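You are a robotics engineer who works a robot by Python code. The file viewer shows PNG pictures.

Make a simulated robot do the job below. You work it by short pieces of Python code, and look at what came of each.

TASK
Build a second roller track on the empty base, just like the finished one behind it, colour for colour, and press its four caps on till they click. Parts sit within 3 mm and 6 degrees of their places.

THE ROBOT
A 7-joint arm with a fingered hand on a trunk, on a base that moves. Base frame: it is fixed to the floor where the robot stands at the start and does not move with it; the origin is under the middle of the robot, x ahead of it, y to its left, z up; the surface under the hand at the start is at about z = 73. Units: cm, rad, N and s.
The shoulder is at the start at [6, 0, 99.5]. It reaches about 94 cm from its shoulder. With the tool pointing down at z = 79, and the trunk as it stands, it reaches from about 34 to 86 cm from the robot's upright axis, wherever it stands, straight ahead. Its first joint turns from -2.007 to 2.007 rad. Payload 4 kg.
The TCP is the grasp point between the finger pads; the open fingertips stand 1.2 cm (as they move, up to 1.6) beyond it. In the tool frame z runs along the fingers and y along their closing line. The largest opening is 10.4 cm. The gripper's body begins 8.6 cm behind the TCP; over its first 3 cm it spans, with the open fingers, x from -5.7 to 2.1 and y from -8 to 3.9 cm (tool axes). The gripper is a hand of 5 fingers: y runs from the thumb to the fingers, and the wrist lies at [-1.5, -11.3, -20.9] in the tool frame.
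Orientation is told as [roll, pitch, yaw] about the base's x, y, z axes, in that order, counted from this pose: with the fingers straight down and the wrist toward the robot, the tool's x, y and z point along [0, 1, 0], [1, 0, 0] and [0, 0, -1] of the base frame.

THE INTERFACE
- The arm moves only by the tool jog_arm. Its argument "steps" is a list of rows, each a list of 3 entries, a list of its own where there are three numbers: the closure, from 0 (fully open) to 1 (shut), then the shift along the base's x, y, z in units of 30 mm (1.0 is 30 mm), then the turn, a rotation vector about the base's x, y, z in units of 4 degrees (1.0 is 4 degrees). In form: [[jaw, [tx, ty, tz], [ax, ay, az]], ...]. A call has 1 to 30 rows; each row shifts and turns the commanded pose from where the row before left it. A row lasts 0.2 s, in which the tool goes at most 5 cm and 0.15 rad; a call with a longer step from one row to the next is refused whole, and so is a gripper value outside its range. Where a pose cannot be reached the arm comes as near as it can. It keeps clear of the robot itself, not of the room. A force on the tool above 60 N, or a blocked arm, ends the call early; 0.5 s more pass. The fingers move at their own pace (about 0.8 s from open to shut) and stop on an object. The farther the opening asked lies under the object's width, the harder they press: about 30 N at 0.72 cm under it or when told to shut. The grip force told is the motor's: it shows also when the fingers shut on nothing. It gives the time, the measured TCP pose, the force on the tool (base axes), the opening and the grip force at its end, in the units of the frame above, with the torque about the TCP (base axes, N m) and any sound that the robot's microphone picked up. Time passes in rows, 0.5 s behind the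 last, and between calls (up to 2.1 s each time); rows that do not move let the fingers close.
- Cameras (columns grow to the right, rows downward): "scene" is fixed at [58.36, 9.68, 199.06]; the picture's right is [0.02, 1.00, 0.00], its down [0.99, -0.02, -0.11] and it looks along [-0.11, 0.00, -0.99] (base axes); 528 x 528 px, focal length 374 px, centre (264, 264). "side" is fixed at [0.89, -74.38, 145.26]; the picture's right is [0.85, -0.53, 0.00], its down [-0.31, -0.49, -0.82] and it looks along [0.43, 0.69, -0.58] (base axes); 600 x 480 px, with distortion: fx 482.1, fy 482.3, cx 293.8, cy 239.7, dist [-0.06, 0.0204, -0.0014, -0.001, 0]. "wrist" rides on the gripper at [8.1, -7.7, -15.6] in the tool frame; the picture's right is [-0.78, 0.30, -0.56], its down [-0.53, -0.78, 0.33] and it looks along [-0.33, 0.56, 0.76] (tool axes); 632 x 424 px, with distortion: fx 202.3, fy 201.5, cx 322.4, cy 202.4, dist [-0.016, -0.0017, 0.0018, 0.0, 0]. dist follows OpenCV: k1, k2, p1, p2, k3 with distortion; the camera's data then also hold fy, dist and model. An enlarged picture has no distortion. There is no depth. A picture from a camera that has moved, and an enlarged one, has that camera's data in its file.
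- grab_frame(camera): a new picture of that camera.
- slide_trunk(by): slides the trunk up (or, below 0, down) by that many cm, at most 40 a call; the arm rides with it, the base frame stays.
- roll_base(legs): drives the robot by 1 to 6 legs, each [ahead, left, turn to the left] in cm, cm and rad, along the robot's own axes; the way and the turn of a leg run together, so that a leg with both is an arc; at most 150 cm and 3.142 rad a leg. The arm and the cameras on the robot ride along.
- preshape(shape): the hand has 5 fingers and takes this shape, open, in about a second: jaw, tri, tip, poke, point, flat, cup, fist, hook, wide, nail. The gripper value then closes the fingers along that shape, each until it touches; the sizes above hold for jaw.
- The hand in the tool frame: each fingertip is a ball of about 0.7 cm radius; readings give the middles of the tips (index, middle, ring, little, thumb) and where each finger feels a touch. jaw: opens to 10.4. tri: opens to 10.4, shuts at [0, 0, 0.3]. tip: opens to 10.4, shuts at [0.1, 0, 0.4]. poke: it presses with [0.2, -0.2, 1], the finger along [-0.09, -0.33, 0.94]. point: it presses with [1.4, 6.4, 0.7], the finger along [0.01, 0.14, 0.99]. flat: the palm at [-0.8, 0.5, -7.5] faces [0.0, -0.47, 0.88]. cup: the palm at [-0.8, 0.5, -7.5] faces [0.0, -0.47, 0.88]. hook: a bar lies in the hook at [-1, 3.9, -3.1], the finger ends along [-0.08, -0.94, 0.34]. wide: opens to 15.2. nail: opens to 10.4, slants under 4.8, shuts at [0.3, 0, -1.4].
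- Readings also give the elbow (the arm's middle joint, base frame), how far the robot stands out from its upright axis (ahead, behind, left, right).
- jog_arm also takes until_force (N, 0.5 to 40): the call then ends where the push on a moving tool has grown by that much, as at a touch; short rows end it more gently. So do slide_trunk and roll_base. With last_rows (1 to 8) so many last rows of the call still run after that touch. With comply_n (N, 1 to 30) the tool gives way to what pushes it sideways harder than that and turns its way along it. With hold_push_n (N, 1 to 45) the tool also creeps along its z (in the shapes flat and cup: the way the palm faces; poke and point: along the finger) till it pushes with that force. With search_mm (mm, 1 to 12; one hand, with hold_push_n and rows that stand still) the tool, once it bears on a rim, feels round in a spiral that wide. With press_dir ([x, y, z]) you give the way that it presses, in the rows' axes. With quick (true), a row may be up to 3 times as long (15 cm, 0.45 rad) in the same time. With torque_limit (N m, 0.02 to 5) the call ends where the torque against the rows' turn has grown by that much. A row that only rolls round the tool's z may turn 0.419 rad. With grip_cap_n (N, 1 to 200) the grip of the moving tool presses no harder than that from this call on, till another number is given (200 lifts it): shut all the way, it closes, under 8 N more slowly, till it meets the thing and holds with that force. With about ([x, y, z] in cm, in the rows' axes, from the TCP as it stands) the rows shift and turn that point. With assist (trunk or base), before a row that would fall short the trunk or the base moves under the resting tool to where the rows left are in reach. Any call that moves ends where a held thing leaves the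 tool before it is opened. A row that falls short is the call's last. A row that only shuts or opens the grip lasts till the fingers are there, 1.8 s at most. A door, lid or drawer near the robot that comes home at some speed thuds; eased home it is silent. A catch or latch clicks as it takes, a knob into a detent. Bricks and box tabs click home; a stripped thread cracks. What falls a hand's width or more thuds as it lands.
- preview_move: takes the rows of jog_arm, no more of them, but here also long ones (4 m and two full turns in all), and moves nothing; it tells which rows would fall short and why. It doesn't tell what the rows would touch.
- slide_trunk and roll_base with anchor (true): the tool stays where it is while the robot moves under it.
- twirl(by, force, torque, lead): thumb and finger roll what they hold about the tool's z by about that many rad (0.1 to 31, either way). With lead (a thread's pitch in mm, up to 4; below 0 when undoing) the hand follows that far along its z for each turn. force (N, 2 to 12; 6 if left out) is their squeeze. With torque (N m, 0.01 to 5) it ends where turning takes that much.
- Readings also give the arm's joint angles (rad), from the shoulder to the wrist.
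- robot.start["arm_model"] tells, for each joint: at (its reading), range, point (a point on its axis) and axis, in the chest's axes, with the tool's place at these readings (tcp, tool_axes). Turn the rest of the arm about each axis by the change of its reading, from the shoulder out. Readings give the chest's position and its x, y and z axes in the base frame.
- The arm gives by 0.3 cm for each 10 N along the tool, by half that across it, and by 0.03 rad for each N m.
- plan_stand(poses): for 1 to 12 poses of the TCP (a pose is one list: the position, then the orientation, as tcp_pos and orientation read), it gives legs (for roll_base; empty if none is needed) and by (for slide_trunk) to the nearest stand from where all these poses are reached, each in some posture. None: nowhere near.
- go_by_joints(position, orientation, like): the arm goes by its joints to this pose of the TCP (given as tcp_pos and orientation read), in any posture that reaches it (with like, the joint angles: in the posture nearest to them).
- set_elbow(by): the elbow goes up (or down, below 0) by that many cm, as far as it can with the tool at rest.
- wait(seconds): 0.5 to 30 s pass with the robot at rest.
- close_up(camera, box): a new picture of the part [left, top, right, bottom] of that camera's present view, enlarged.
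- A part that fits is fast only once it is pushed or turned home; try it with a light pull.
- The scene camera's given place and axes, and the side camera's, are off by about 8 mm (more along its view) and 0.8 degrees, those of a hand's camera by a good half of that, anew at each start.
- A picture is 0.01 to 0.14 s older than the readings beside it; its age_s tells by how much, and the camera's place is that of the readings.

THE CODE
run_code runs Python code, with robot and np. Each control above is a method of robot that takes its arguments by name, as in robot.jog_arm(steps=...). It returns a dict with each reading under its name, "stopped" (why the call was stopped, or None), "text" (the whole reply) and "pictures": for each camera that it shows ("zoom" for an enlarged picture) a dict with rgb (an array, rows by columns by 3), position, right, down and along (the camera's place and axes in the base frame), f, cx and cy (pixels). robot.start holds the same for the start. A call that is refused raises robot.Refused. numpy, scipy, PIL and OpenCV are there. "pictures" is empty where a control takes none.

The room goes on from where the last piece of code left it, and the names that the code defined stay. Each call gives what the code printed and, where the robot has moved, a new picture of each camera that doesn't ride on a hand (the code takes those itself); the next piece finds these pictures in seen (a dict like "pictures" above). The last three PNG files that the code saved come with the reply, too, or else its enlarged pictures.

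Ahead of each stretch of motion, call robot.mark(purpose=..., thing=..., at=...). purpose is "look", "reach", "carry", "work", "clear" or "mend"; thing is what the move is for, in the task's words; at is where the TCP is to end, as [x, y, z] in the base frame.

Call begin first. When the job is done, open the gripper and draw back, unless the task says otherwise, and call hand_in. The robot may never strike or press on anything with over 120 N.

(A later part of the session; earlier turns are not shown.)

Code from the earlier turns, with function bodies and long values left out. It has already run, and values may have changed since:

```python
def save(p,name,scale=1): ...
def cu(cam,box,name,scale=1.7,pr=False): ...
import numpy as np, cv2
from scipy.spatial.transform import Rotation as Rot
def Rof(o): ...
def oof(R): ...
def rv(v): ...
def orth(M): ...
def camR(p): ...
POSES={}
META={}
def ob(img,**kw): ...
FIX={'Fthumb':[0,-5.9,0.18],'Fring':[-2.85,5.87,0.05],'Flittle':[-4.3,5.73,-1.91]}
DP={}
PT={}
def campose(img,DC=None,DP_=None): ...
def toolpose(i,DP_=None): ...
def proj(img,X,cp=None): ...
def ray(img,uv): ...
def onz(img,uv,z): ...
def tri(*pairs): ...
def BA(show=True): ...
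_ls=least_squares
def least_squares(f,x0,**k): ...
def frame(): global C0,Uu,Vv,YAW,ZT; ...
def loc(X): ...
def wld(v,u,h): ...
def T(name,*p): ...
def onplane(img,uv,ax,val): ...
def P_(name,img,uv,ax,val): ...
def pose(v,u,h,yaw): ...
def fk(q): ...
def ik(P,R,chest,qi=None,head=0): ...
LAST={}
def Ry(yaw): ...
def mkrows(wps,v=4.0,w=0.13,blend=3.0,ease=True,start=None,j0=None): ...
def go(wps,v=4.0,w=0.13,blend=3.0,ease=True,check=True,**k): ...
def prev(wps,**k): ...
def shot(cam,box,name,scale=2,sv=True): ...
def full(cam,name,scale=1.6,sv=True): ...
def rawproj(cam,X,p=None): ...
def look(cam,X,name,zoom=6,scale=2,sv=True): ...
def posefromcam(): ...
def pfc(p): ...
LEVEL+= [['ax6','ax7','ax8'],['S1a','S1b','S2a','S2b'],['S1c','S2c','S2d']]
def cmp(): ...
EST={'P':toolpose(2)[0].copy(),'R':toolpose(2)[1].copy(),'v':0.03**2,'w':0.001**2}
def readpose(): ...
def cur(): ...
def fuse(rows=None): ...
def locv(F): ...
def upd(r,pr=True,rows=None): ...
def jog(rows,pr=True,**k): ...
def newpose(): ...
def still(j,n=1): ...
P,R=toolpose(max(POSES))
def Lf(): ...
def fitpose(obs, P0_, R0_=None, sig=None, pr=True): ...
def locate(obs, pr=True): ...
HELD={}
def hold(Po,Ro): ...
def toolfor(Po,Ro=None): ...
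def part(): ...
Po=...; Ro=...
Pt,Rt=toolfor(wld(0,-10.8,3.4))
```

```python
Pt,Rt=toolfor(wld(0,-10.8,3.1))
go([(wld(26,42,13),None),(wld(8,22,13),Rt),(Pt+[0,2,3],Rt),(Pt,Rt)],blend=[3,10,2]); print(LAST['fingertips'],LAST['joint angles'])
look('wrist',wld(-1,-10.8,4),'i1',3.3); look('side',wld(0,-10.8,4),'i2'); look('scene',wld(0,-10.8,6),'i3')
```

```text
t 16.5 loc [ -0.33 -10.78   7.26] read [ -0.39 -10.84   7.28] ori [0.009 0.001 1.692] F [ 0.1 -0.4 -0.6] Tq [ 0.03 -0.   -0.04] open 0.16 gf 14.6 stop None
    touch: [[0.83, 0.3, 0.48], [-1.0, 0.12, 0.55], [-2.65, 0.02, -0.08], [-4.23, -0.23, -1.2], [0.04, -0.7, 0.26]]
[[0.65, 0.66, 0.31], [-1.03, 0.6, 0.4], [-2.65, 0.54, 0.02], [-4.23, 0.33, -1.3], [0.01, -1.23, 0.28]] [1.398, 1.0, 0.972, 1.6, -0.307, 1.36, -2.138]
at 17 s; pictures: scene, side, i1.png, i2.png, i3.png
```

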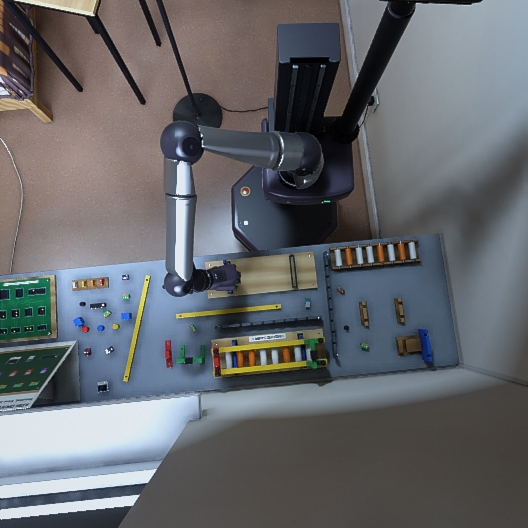

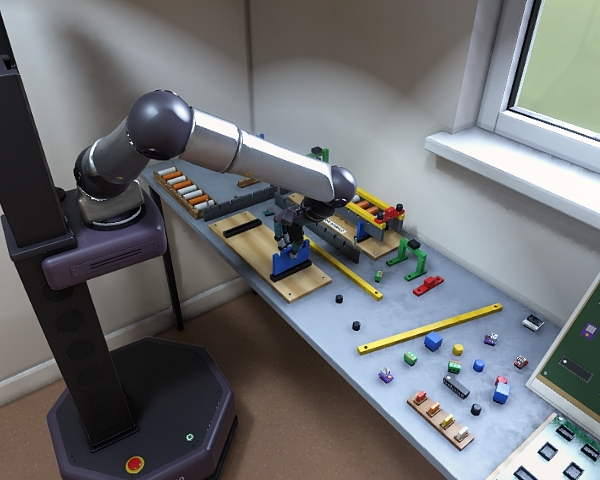

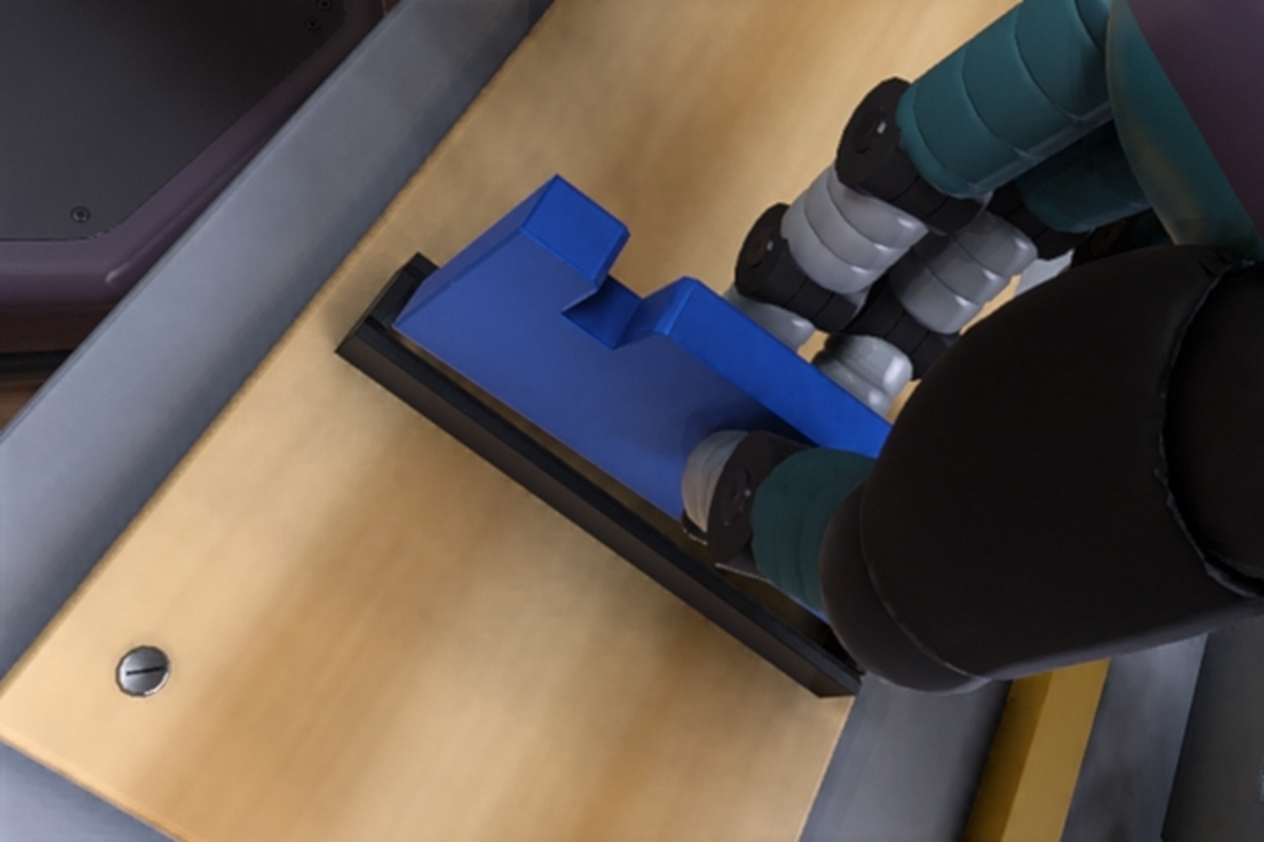

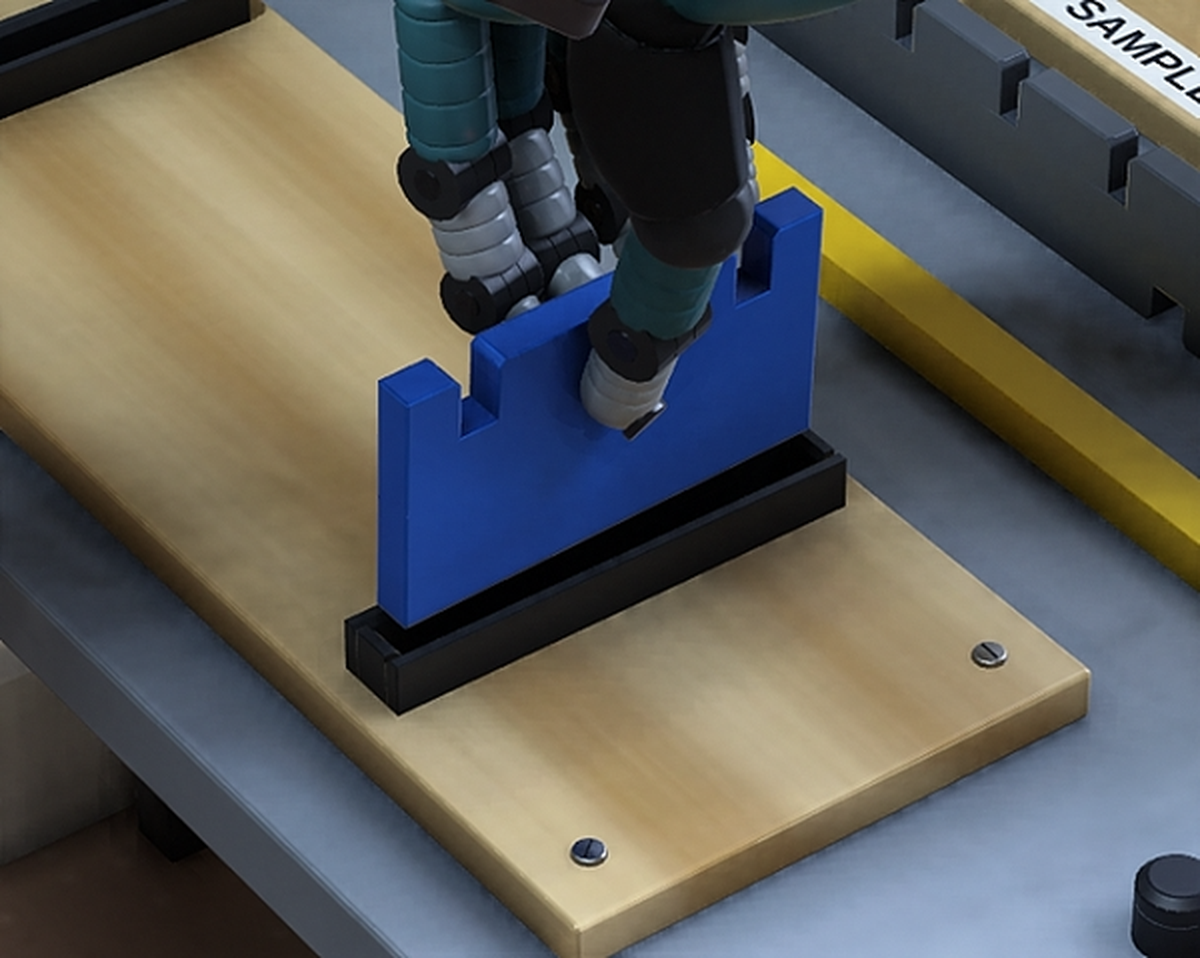

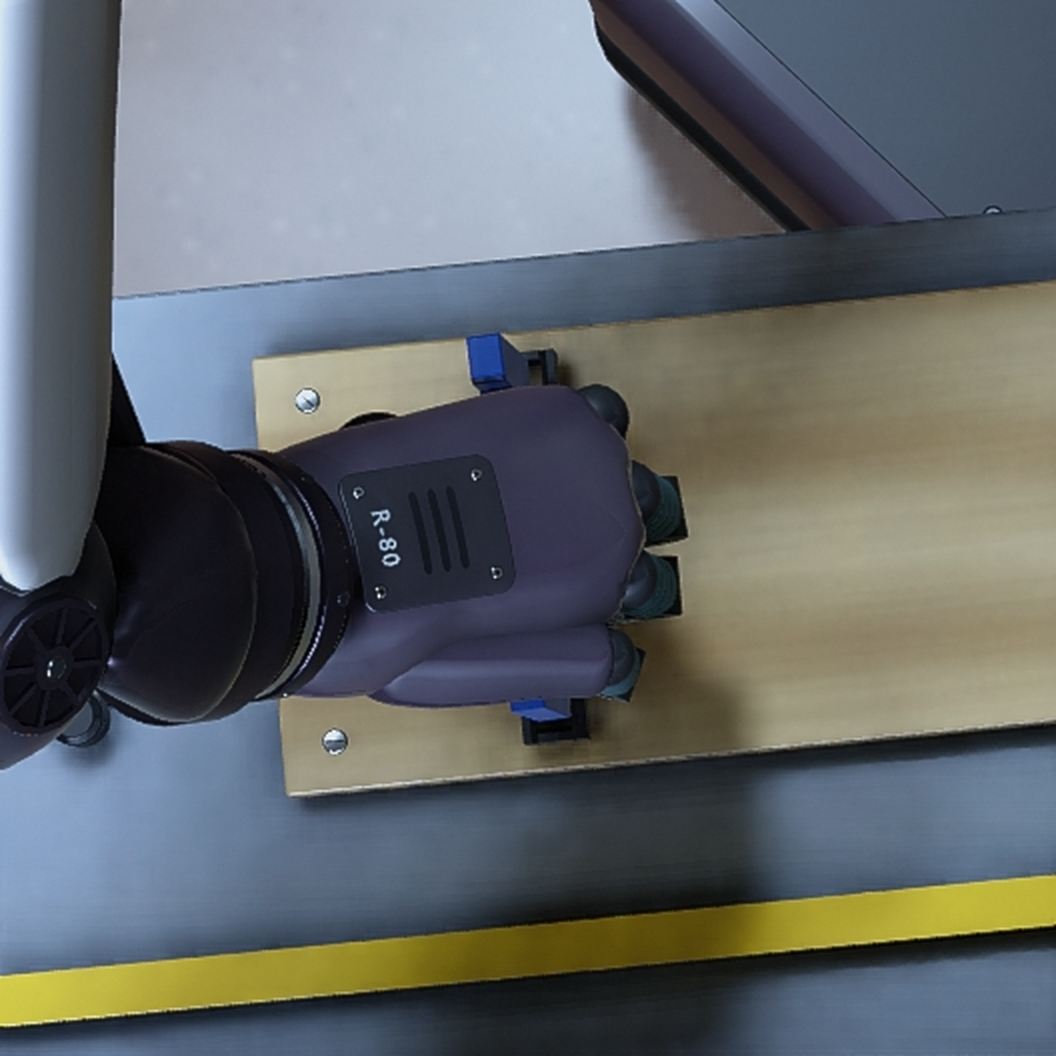

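```python
ob('i1',b_nr=(143,671,2),kRa=(334,351,3),kRb=(820,697,3))
ob('i2',kRa=(398,716,2),kRb=(846,504,2),b_nr=(589,850),b_fr=(989,653))
ob('i3',T1=(380,593),T2=(358,492),T3=(496,572),T4=(476,474),Tr1=(343,598),b_nr=(307,400),b_fr=(335,741))
LEVEL.append(['kRa','kRb'])
import time; t0=time.time(); sd=BA(False); frame(); print(C0,YAW,time.time()-t0); cmp()
def setest(i=None):
    P,R=toolpose(max(POSES) if i is None else i); Pe,Re=cur(); print('hand',loc(P).round(2),'vs est',locv(P-Pe).round(2),Rot.from_matrix(R@Re.T).as_rotvec().round(4)); EST.update(P=P.copy(),R=R.copy(),v=0.03**2,w=0.001**2)
setest()
print(loc(PT['kRa']),loc(PT['kRb']))
Po,Ro=fitpose([('i1',(-5,-.45,5.4),(520,229)),('i1',(-5,.45,5.4),(556,175)),('i1',(-5,-.45,0),(392,326)),
 ('i2',(-5,-.45,5.4),(408,405)),('i2',(-5,.45,5.4),(379,380)),('i2',(-5,-.45,0),(407,628)),('i2',(-5,.45,0),(378,604)),('i2',(5,-.45,5.4),(823,209)),('i2',(5,.45,5.4),(793,187)),('i2',(5,-.45,0),(808,429)),
 ('i3',(-5,-.45,5.4),(467,338)),('i3',(-5,.45,5.4),(499,334))],wld(0,-10.8,3.1))
hold(Po,Ro)
T('socket R corner n,r',('c1',(359,259)),('c3',(352,574)))
T('socket R corner n,l',('c1',(424,253)),('c3',(298,537)))
T('socket R corner f,r',('c1',(393,649)),('c3',(799,373)))
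T('socket R corner f,l',('c1',(458,643)),('c3',(746,332)))
```

```text
rms 0.44773230114405105
  out g4 Ft2 [7.9 9.8]
scene [ 0.3125 -0.2799 -0.2529  0.0119  0.0071  0.0049]
side [ 0.1434 -0.1211 -0.9921 -0.0014  0.0069  0.0004]
wrist [ 0.3516  0.4381  0.2025 -0.0036  0.0009 -0.004 ]
[46.23457262 10.11887095 72.93311767] 0.07461000592590072 15.67322301864624
0 fit-cam [ 0.101 -0.061 -0.023 -0.001  0.001 -0.001] fit-read [-0.06  0.01 -0.1 ] [-0.0007  0.0007 -0.0011]
1 fit-cam [ 0.088 -0.168  0.005  0.    -0.     0.   ] fit-read [ 0.06 -0.02 -0.14] [-0.0002 -0.0006 -0.0004]
2 fit-cam [-0.073  0.061 -0.127 -0.001  0.     0.001] fit-read [ 0.06  0.07 -0.08] [-0.0012 -0.0002 -0.0026]
3 fit-cam [0.009 0.165 0.029 0.    0.001 0.   ] fit-read [ 0.15  0.19 -0.13] [ 0.0002 -0.0012 -0.0033]
4 fit-cam [-0.11   0.013 -0.007  0.002 -0.     0.002] fit-read [-0.02  0.16 -0.11] [ 0.0009 -0.0026  0.0004]
5 fit-cam [-0.106 -0.007  0.076  0.002 -0.001 -0.   ] fit-read [0.   0.   0.04] [ 0.0009 -0.0034 -0.0024]
hand [ -0.48 -10.82   7.36] vs est [-0.06 -0.05  0.06] [ 0.0022 -0.0017 -0.002 ]
[ -5.40265488 -11.64529282   1.13712048] [  5.53733009 -11.61514862   1.13797395]
part at [ -0.11 -10.89   3.1 ] tilt deg (about v,u,z) [1.91 0.36 2.25] sd [0.02 0.04 0.03] [0.37 0.24 0.26]
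  res [-0.  1. -1.  1. -2.  2. -1. -1. -1. -0. -1. -1. -1. -2. -1.  1. -1.  1.  1. -1.  0.  1.  2.  0.]
in tool [-0.39 -0.12  4.25]
socket R corner n,r [ -5.36 -11.66   2.56] [0.029, 0.029]
socket R corner n,l [-5.39 -9.86  2.28] [0.031, 0.031]
socket R corner f,r [  5.48 -11.64   2.37] [0.005, 0.005]
socket R corner f,l [ 5.5  -9.86  2.28] [0.015, 0.015]
at 17 s; pictures: none, as the robot has not moved
```

```python
Pa,Ra=toolfor(wld(0.05,-10.78,2.75)); Pb,Rb=toolfor(wld(0.05,-10.78,1.0))
rows=mkrows([(Pa,Ra)],v=0.3,w=0.02,ease=False)
rows+=mkrows([(Pb,Rb)],v=0.25,ease=False,start=(Pa,Ra))
jog(rows,until_force=5); print(loc(part()[0]),LAST['fingertips'])
look('wrist',wld(-1,-10.8,3),'i4',3.3); look('side',wld(0,-10.8,4),'i5')
```

```text
t 18.6 loc [ -0.39 -10.5    6.43] read [ -0.39 -10.48   6.46] ori [-0.001  0.037  1.657] F [ 0.5 -0.8  0.1] Tq [-0.04 -0.01  0.02] open 0.19 gf 15.5 stop stopped in row 8: the force on the tool changed by as much as was asked; the commanded pose now lies on the row's line, as far along as the tool got
    touch: [[0.46, 0.25, 0.36], [-1.05, 0.11, 0.41], [-2.6, 0.03, -0.12], [-4.05, -0.21, -1.24], [-0.06, -0.65, 0.32]] | stopped in row 8: the force on the tool changed by as much as was asked; the commanded pose now lies on the row's line, as far along as the tool got
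[  0.02985595 -10.73699417   2.18689737] [[0.52, 0.67, 0.36], [-1.15, 0.62, 0.41], [-2.69, 0.57, -0.09], [-4.23, 0.33, -1.3], [0.01, -1.23, 0.28]]
at 19 s; pictures: scene, side, i4.png, i5.png
```

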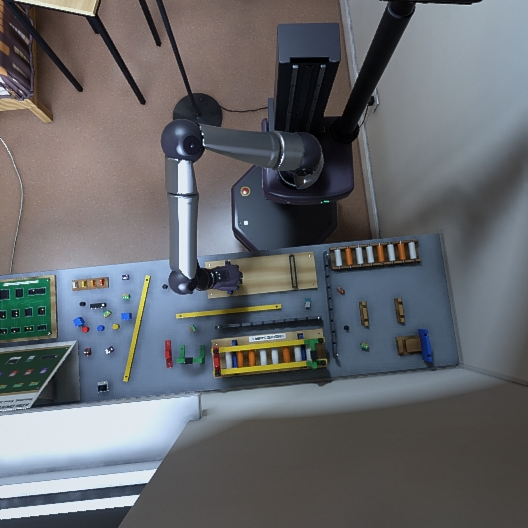

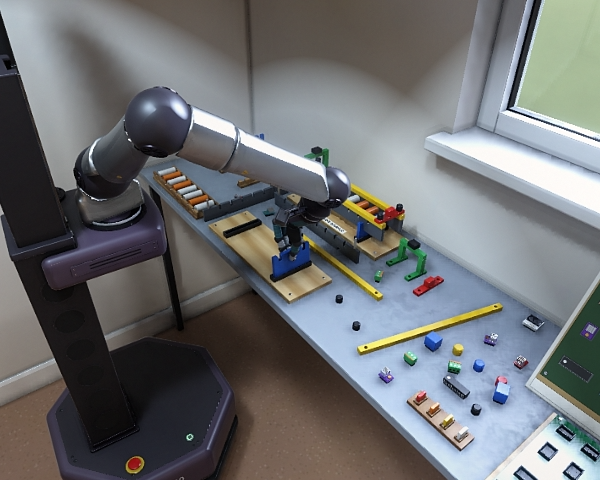

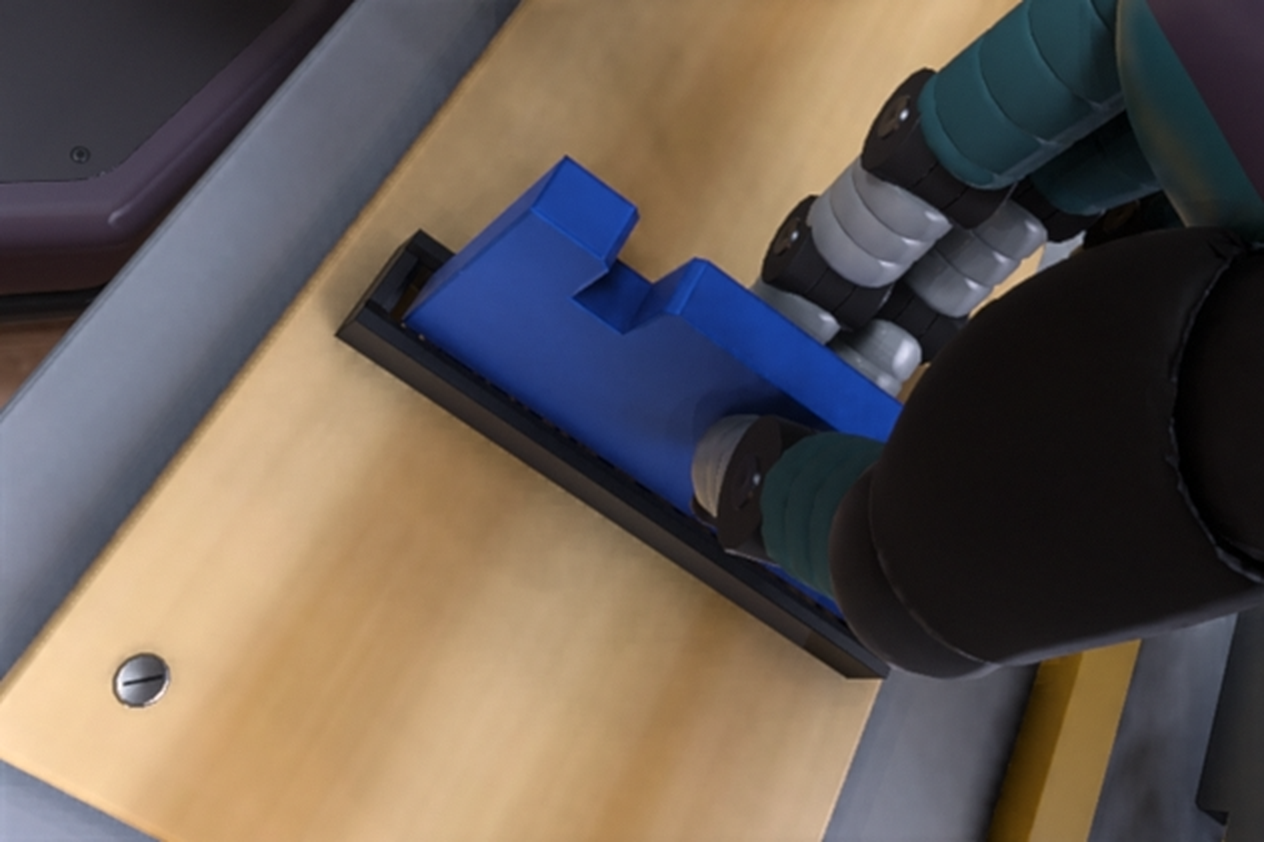

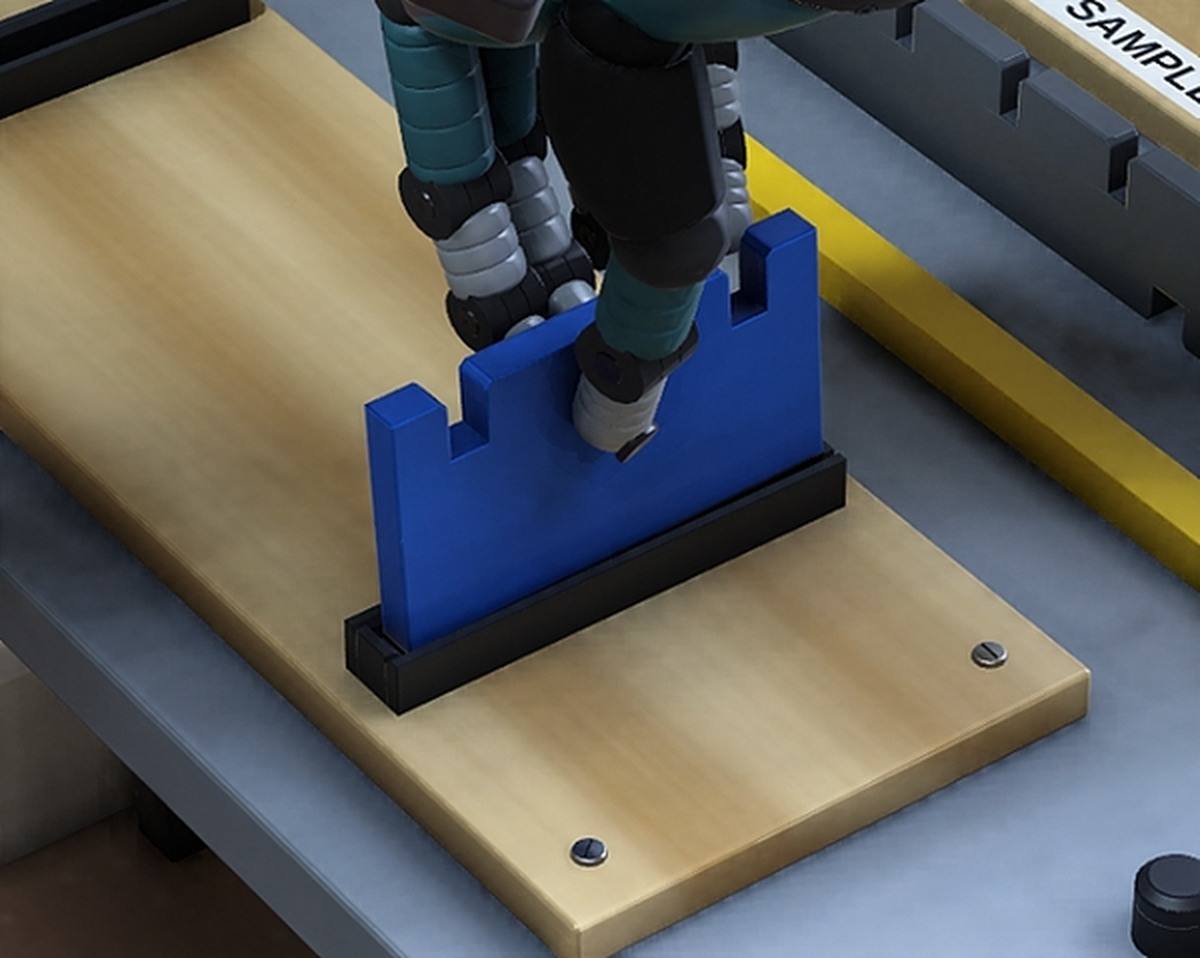

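```python
locate([('i4','b_nr',(141,679)),('i4','kRa',(335,333)),('i4','kRb',(850,678))])
Po,Ro=fitpose([('i4',(-5,-.45,5.4),(531,208)),('i4',(-5,.45,5.4),(566,155)),('i4',(-5,-.45,0),(402,321)),
 ('i5',(-5,-.45,5.4),(393,428)),('i5',(-5,.45,5.4),(365,404)),('i5',(5,-.45,5.4),(816,228)),('i5',(5,.45,5.4),(786,206)),('i5',(5,-.45,0),(824,450))],wld(0,-10.8,2.2))
hold(Po,Ro)
for m in [(-5,-.45,0),(-5,.45,0),(5,-.45,0),(5,.45,0)]: print(loc(Po+Ro@m).round(2))
for uv in [(380,277),(410,275),(408,632),(440,630)]: P_('inner','c1',uv,2,2.15)
look('scene',wld(0,-10.8,6),'i6'); look('side',wld(4,-10.8,2),'i7',12); look('wrist',wld(-5,-10.8,2),'i8',8)
```

```text
hand [ -0.38 -10.41   6.37] moved [ 0.01  0.09 -0.07] [0.0002 0.0001 0.0002] res [ 1. -1.  0.  1. -1. -1.]
part at [  0.21 -10.77   2.26] tilt deg (about v,u,z) [-2.03 -1.8   0.03] sd [0.03 0.05 0.05] [0.45 0.27 0.3 ]
  res [ 0.  0.  0.  0. -0.  1. -2. -1. -1.  1.  0. -0.  2.  1. -1. -1.]
in tool [-0.55 -0.26  4.12]
[ -4.79 -11.22   2.12]
[ -4.79 -10.32   2.09]
[  5.2  -11.21   2.43]
[  5.2  -10.31   2.4 ]
inner [ -4.88 -11.13   2.15]
inner [ -4.86 -10.3    2.15]
inner [  5.05 -11.2    2.15]
inner [  5.08 -10.32   2.15]
at 19 s; pictures: i6.png, i7.png, i8.png
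```

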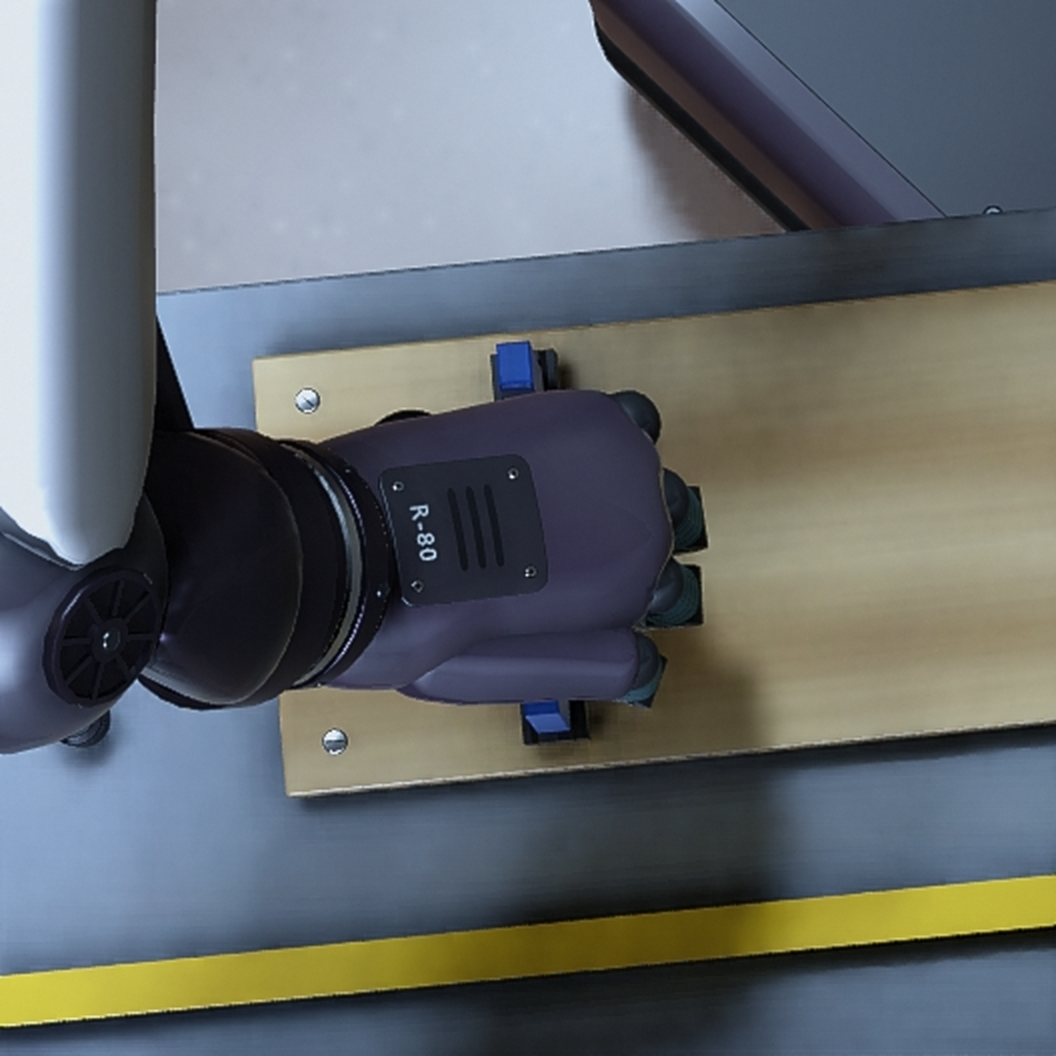

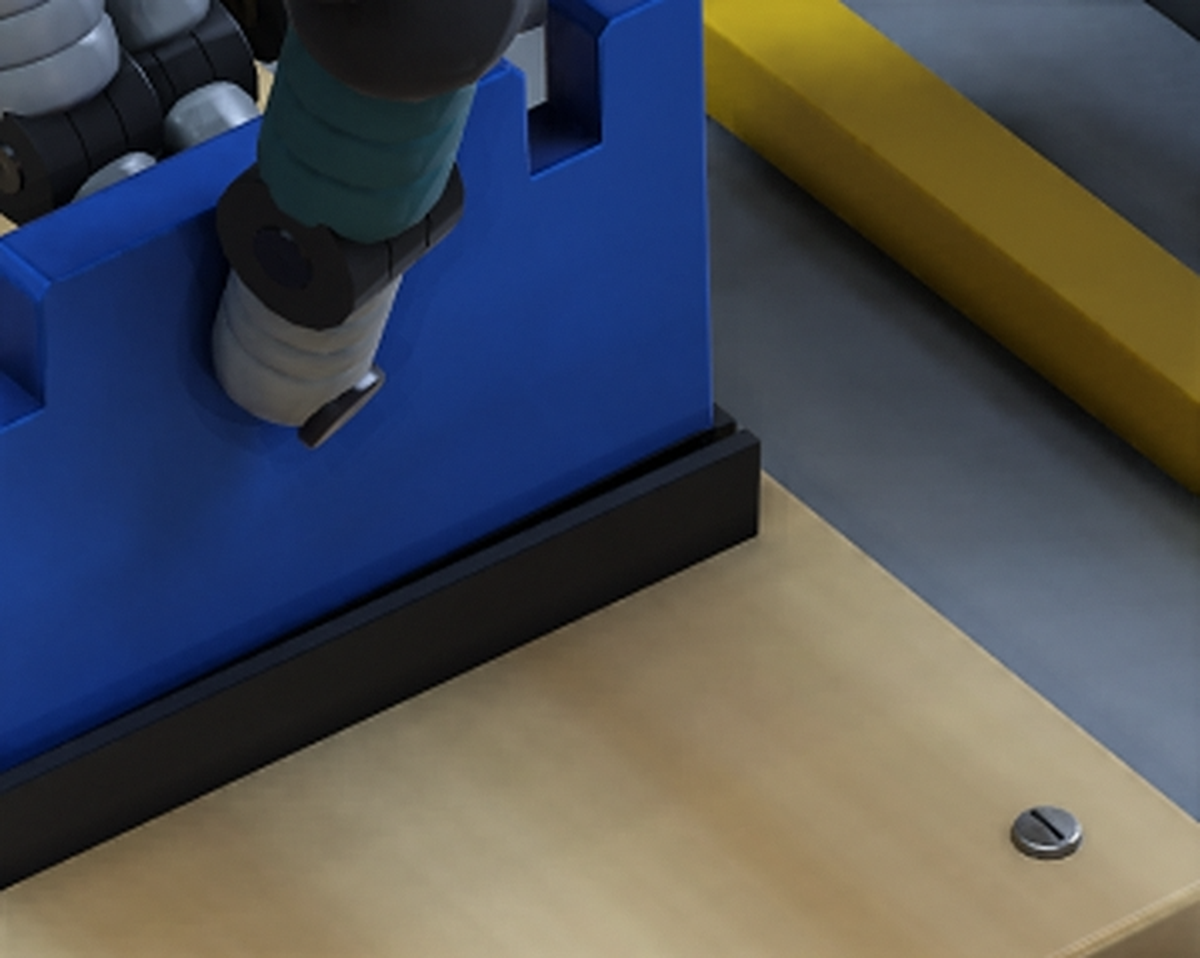

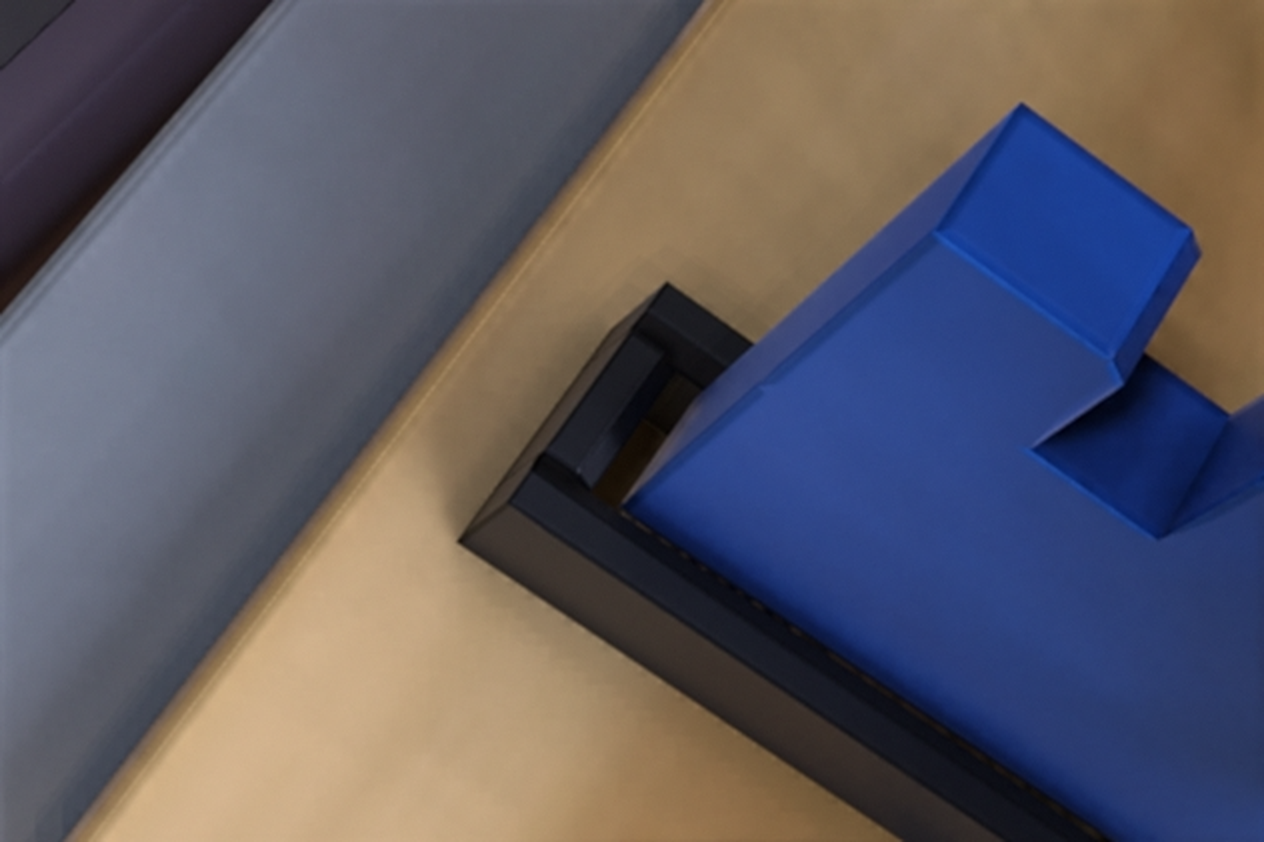

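```python
Pa,Ra=toolfor(wld(-0.02,-10.78,2.3),rv(np.radians(-0.5)*Vv)@Lf()); Pb=Pa+[0,0,-1.4]
rows=mkrows([(Pa,Ra)],v=0.2,w=0.015,ease=False)
rows+=mkrows([(Pb,Ra)],v=0.2,ease=False,start=(Pa,Ra))
jog(rows,until_force=7); print(loc(part()[0]),LAST['fingertips'])
look('wrist',wld(-1,-10.8,3),'i4b',3.3); look('side',wld(0,-10.8,4),'i5b')
```

```text
t 20.8 loc [ -0.14 -10.58   6.17] read [ -0.16 -10.73   6.07] ori [0.032 0.011 1.654] F [2.  0.1 2.3] Tq [-0.02  0.01 -0.03] open 0.12 gf 15.3 stop stopped in row 8: the force on the tool changed by as much as was asked; the commanded pose now lies on the row's line, as far along as the tool got
    touch: [[0.55, 0.34, 0.38], [-1.03, 0.26, 0.49], [-2.65, 0.02, 0.04], [-4.36, -0.03, -0.98], [-0.11, -0.74, 0.28]] | stopped in row 8: the force on the tool changed by as much as was asked; the commanded pose now lies on the row's line, as far along as the tool got
[  0.30196658 -10.85299838   2.03848316] [[0.6, 0.67, 0.33], [-1.12, 0.81, 0.42], [-2.68, 0.56, -0.06], [-4.23, 0.33, -1.3], [0.01, -1.23, 0.28]]
at 21 s; pictures: scene, side, i4b.png, i5b.png
```

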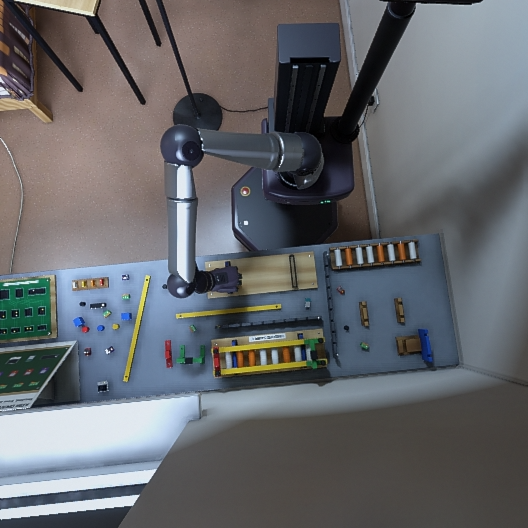

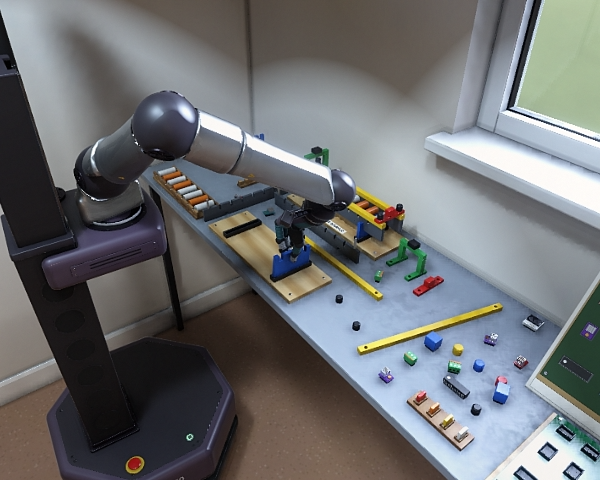

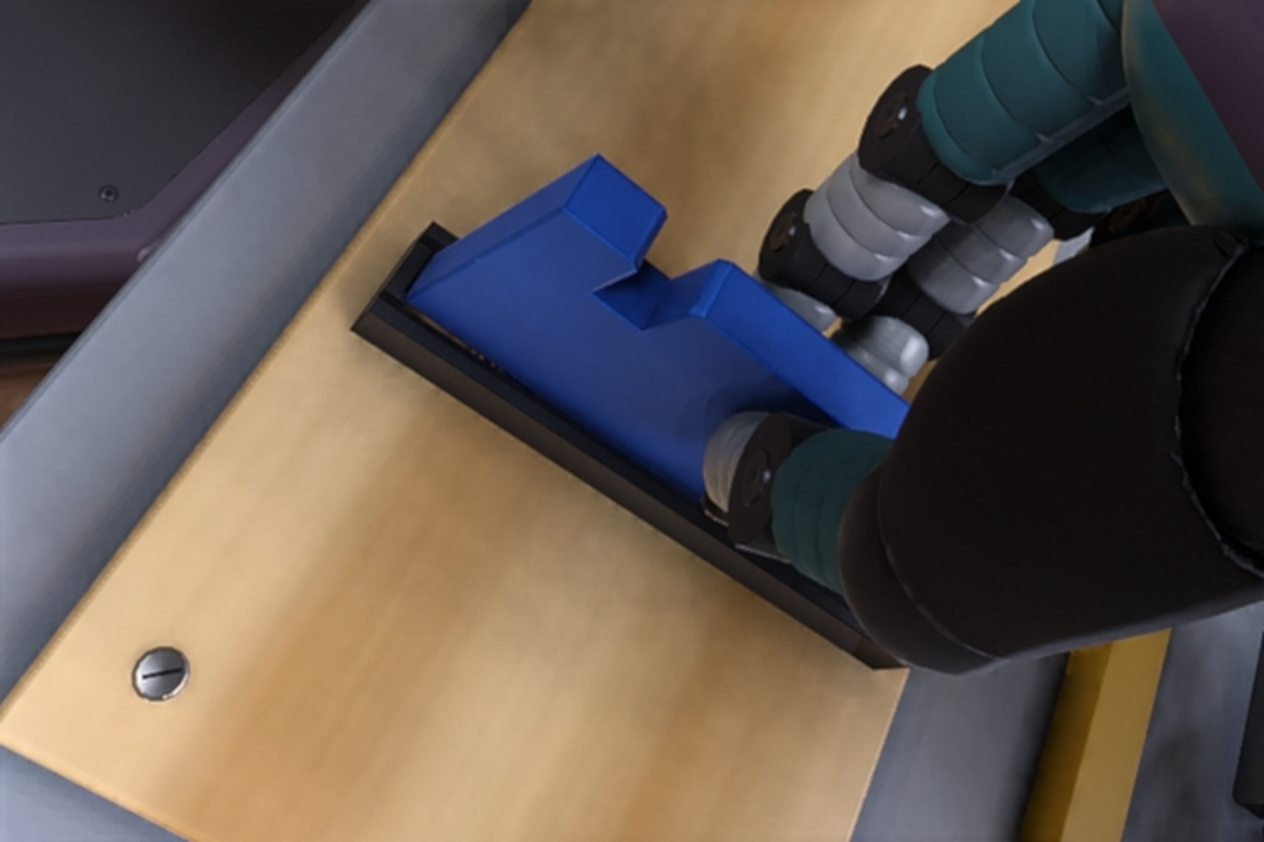

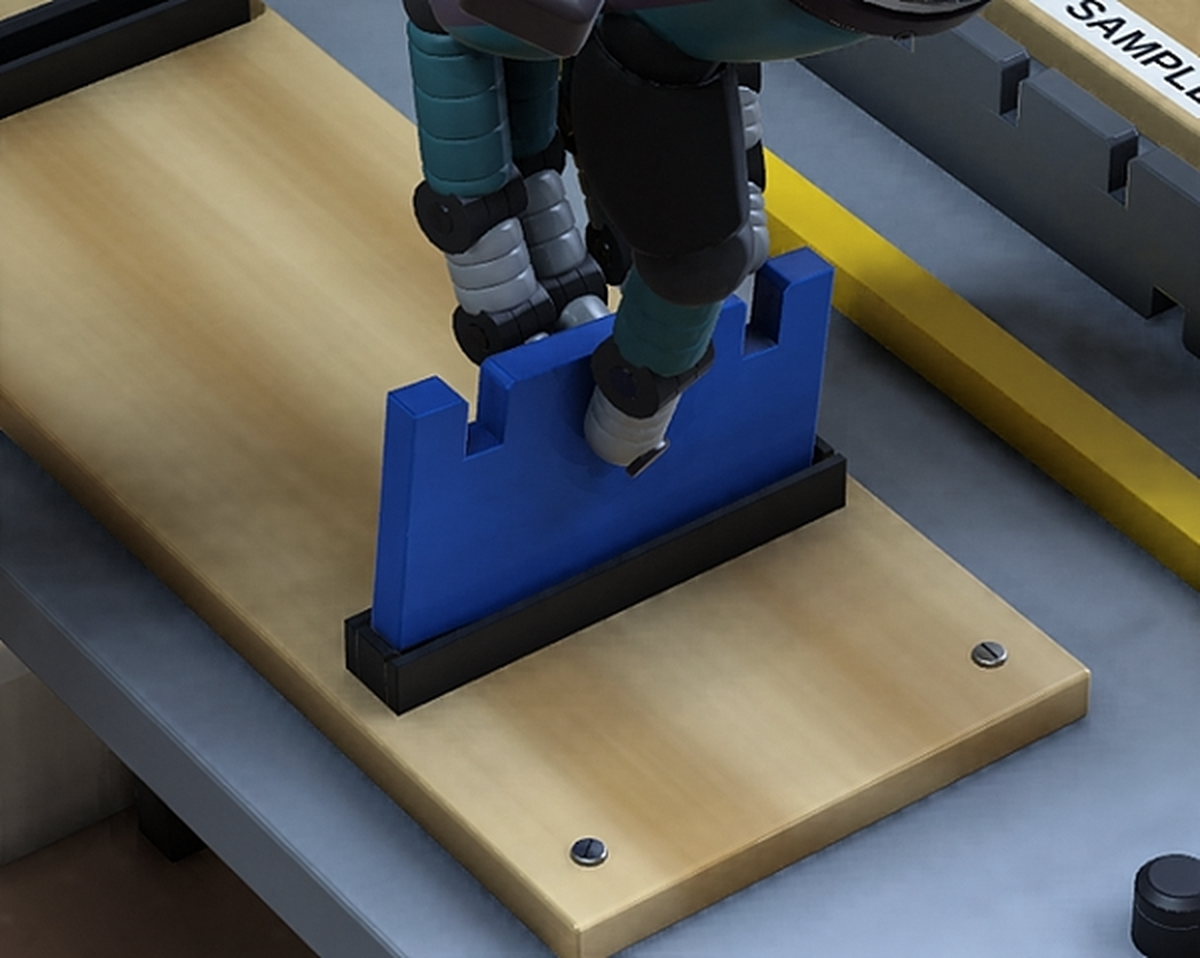

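```python
locate([('i4b','b_nr',(161,673)),('i4b','kRa',(350,329)),('i4b','kRb',(875,669))])
Po,Ro=fitpose([('i4b',(-5,-.45,5.4),(565,207)),('i4b',(-5,.45,5.4),(598,154)),('i4b',(-5,-.45,0),(405,299)),
 ('i5b',(-5,-.45,5.4),(415,417)),('i5b',(-5,.45,5.4),(387,393)),('i5b',(5,-.45,5.4),(833,268)),('i5b',(5,.45,5.4),(805,247)),('i5b',(-5,-.45,0),(400,649))],wld(0,-10.8,2.2))
hold(Po,Ro)
for m in [(-5,-.45,0),(-5,.45,0),(5,-.45,0),(5,.45,0)]: print(loc(Po+Ro@m).round(2))
look('wrist',wld(-5,-10.8,2),'i8b',8)
```

```text
hand [ -0.21 -10.56   6.11] moved [-0.07  0.03 -0.06] [ 0.0001  0.0002 -0.0002] res [-0. -1.  0.  1. -1. -0.]
part at [ -0.08 -10.72   1.84] tilt deg (about v,u,z) [-0.17  5.35  0.3 ] sd [0.03 0.05 0.05] [0.46 0.29 0.33]
  res [-1.  1.  1.  0.  1.  1. -1. -1. -1. -1.  0.  0. -0. -0. -2.  0.]
in tool [-0.25 -0.13  4.26]
[ -5.05 -11.2    2.31]
[ -5.06 -10.3    2.3 ]
[  4.9  -11.15   1.38]
[  4.9  -10.25   1.37]
at 21 s; pictures: i8b.png
```

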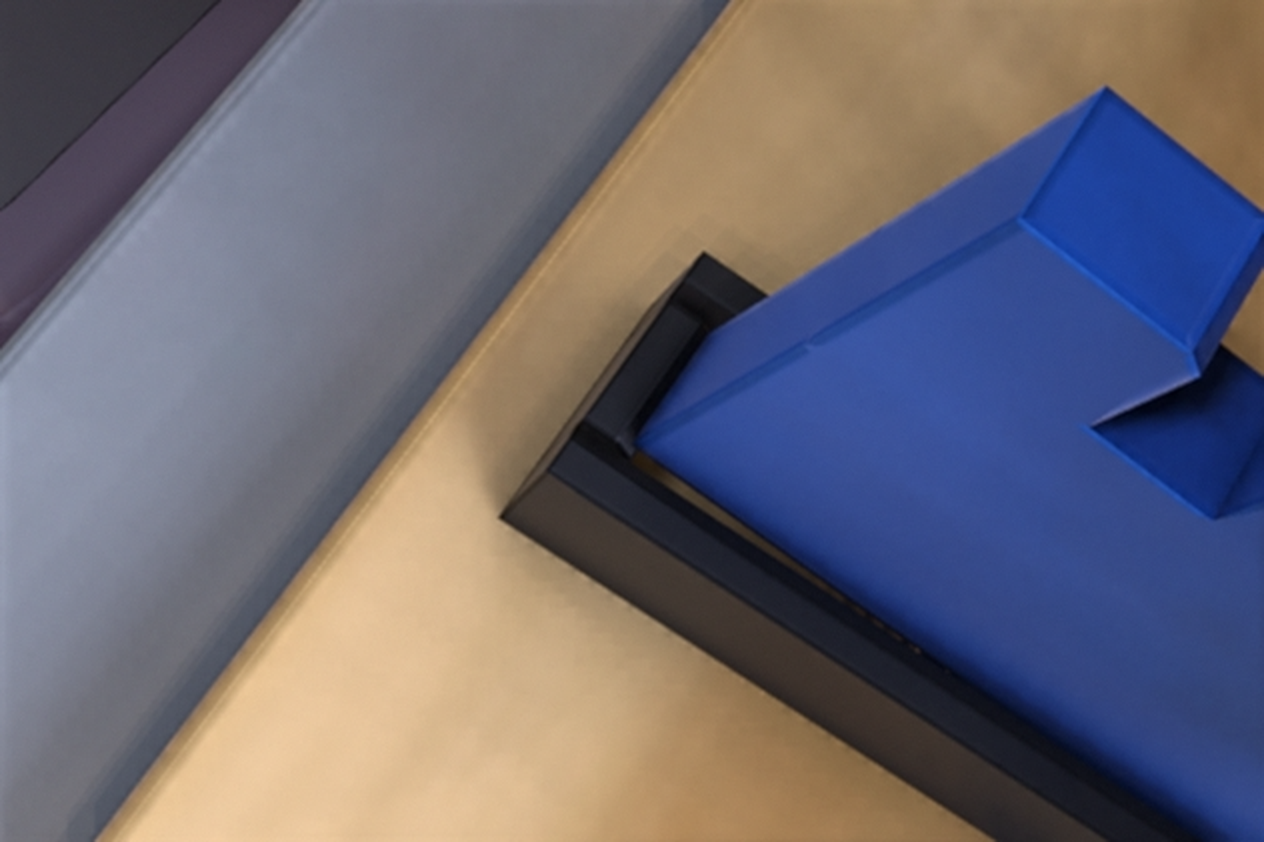

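```python
P1,R1=toolfor(wld(0.07,-10.78,1.9),rv(np.radians(4.5)*Uu)@Lf())
P2,R2=toolfor(wld(0.08,-10.78,1.5),rv(np.radians(0.5)*Uu)@Lf()); P3=P2+[0,0,-0.6]
rows=mkrows([(P1,R1)],v=0.1,w=0.015,ease=False)+mkrows([(P2,R2)],v=0.15,w=0.015,ease=False,start=(P1,R1))+mkrows([(P3,R2)],v=0.15,ease=False,start=(P2,R2))
jog(rows,until_force=9); print(len(rows),loc(part()[0]),LAST['fingertips'])
look('wrist',wld(-1,-10.8,3),'i4c',3.3); look('side',wld(0,-10.8,4),'i5c')
```

```text
t 23.2 loc [ -0.29 -10.62   6.07] read [ -0.28 -10.57   6.06] ori [-0.053  0.01   1.641] F [ 3.2 -0.4  2.2] Tq [-0.02  0.01 -0.01] open 0.12 gf 14.6 stop stopped in row 10: the force on the tool changed by as much as was asked; the commanded pose now lies on the row's line, as far along as the tool got
    touch: [[0.65, 0.36, 0.42], [-1.11, 0.06, 0.39], [-2.76, -0.03, 0.0], -, [-0.12, -0.68, 0.34]] | stopped in row 10: the force on the tool changed by as much as was asked; the commanded pose now lies on the row's line, as far along as the tool got
11 [  0.20266732 -10.76160191   1.82887891] [[0.6, 0.67, 0.33], [-0.99, 0.69, 0.4], [-2.68, 0.56, -0.06], [-4.23, 0.33, -1.3], [0.01, -1.23, 0.28]]
at 23 s; pictures: scene, side, i4c.png, i5c.png
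```

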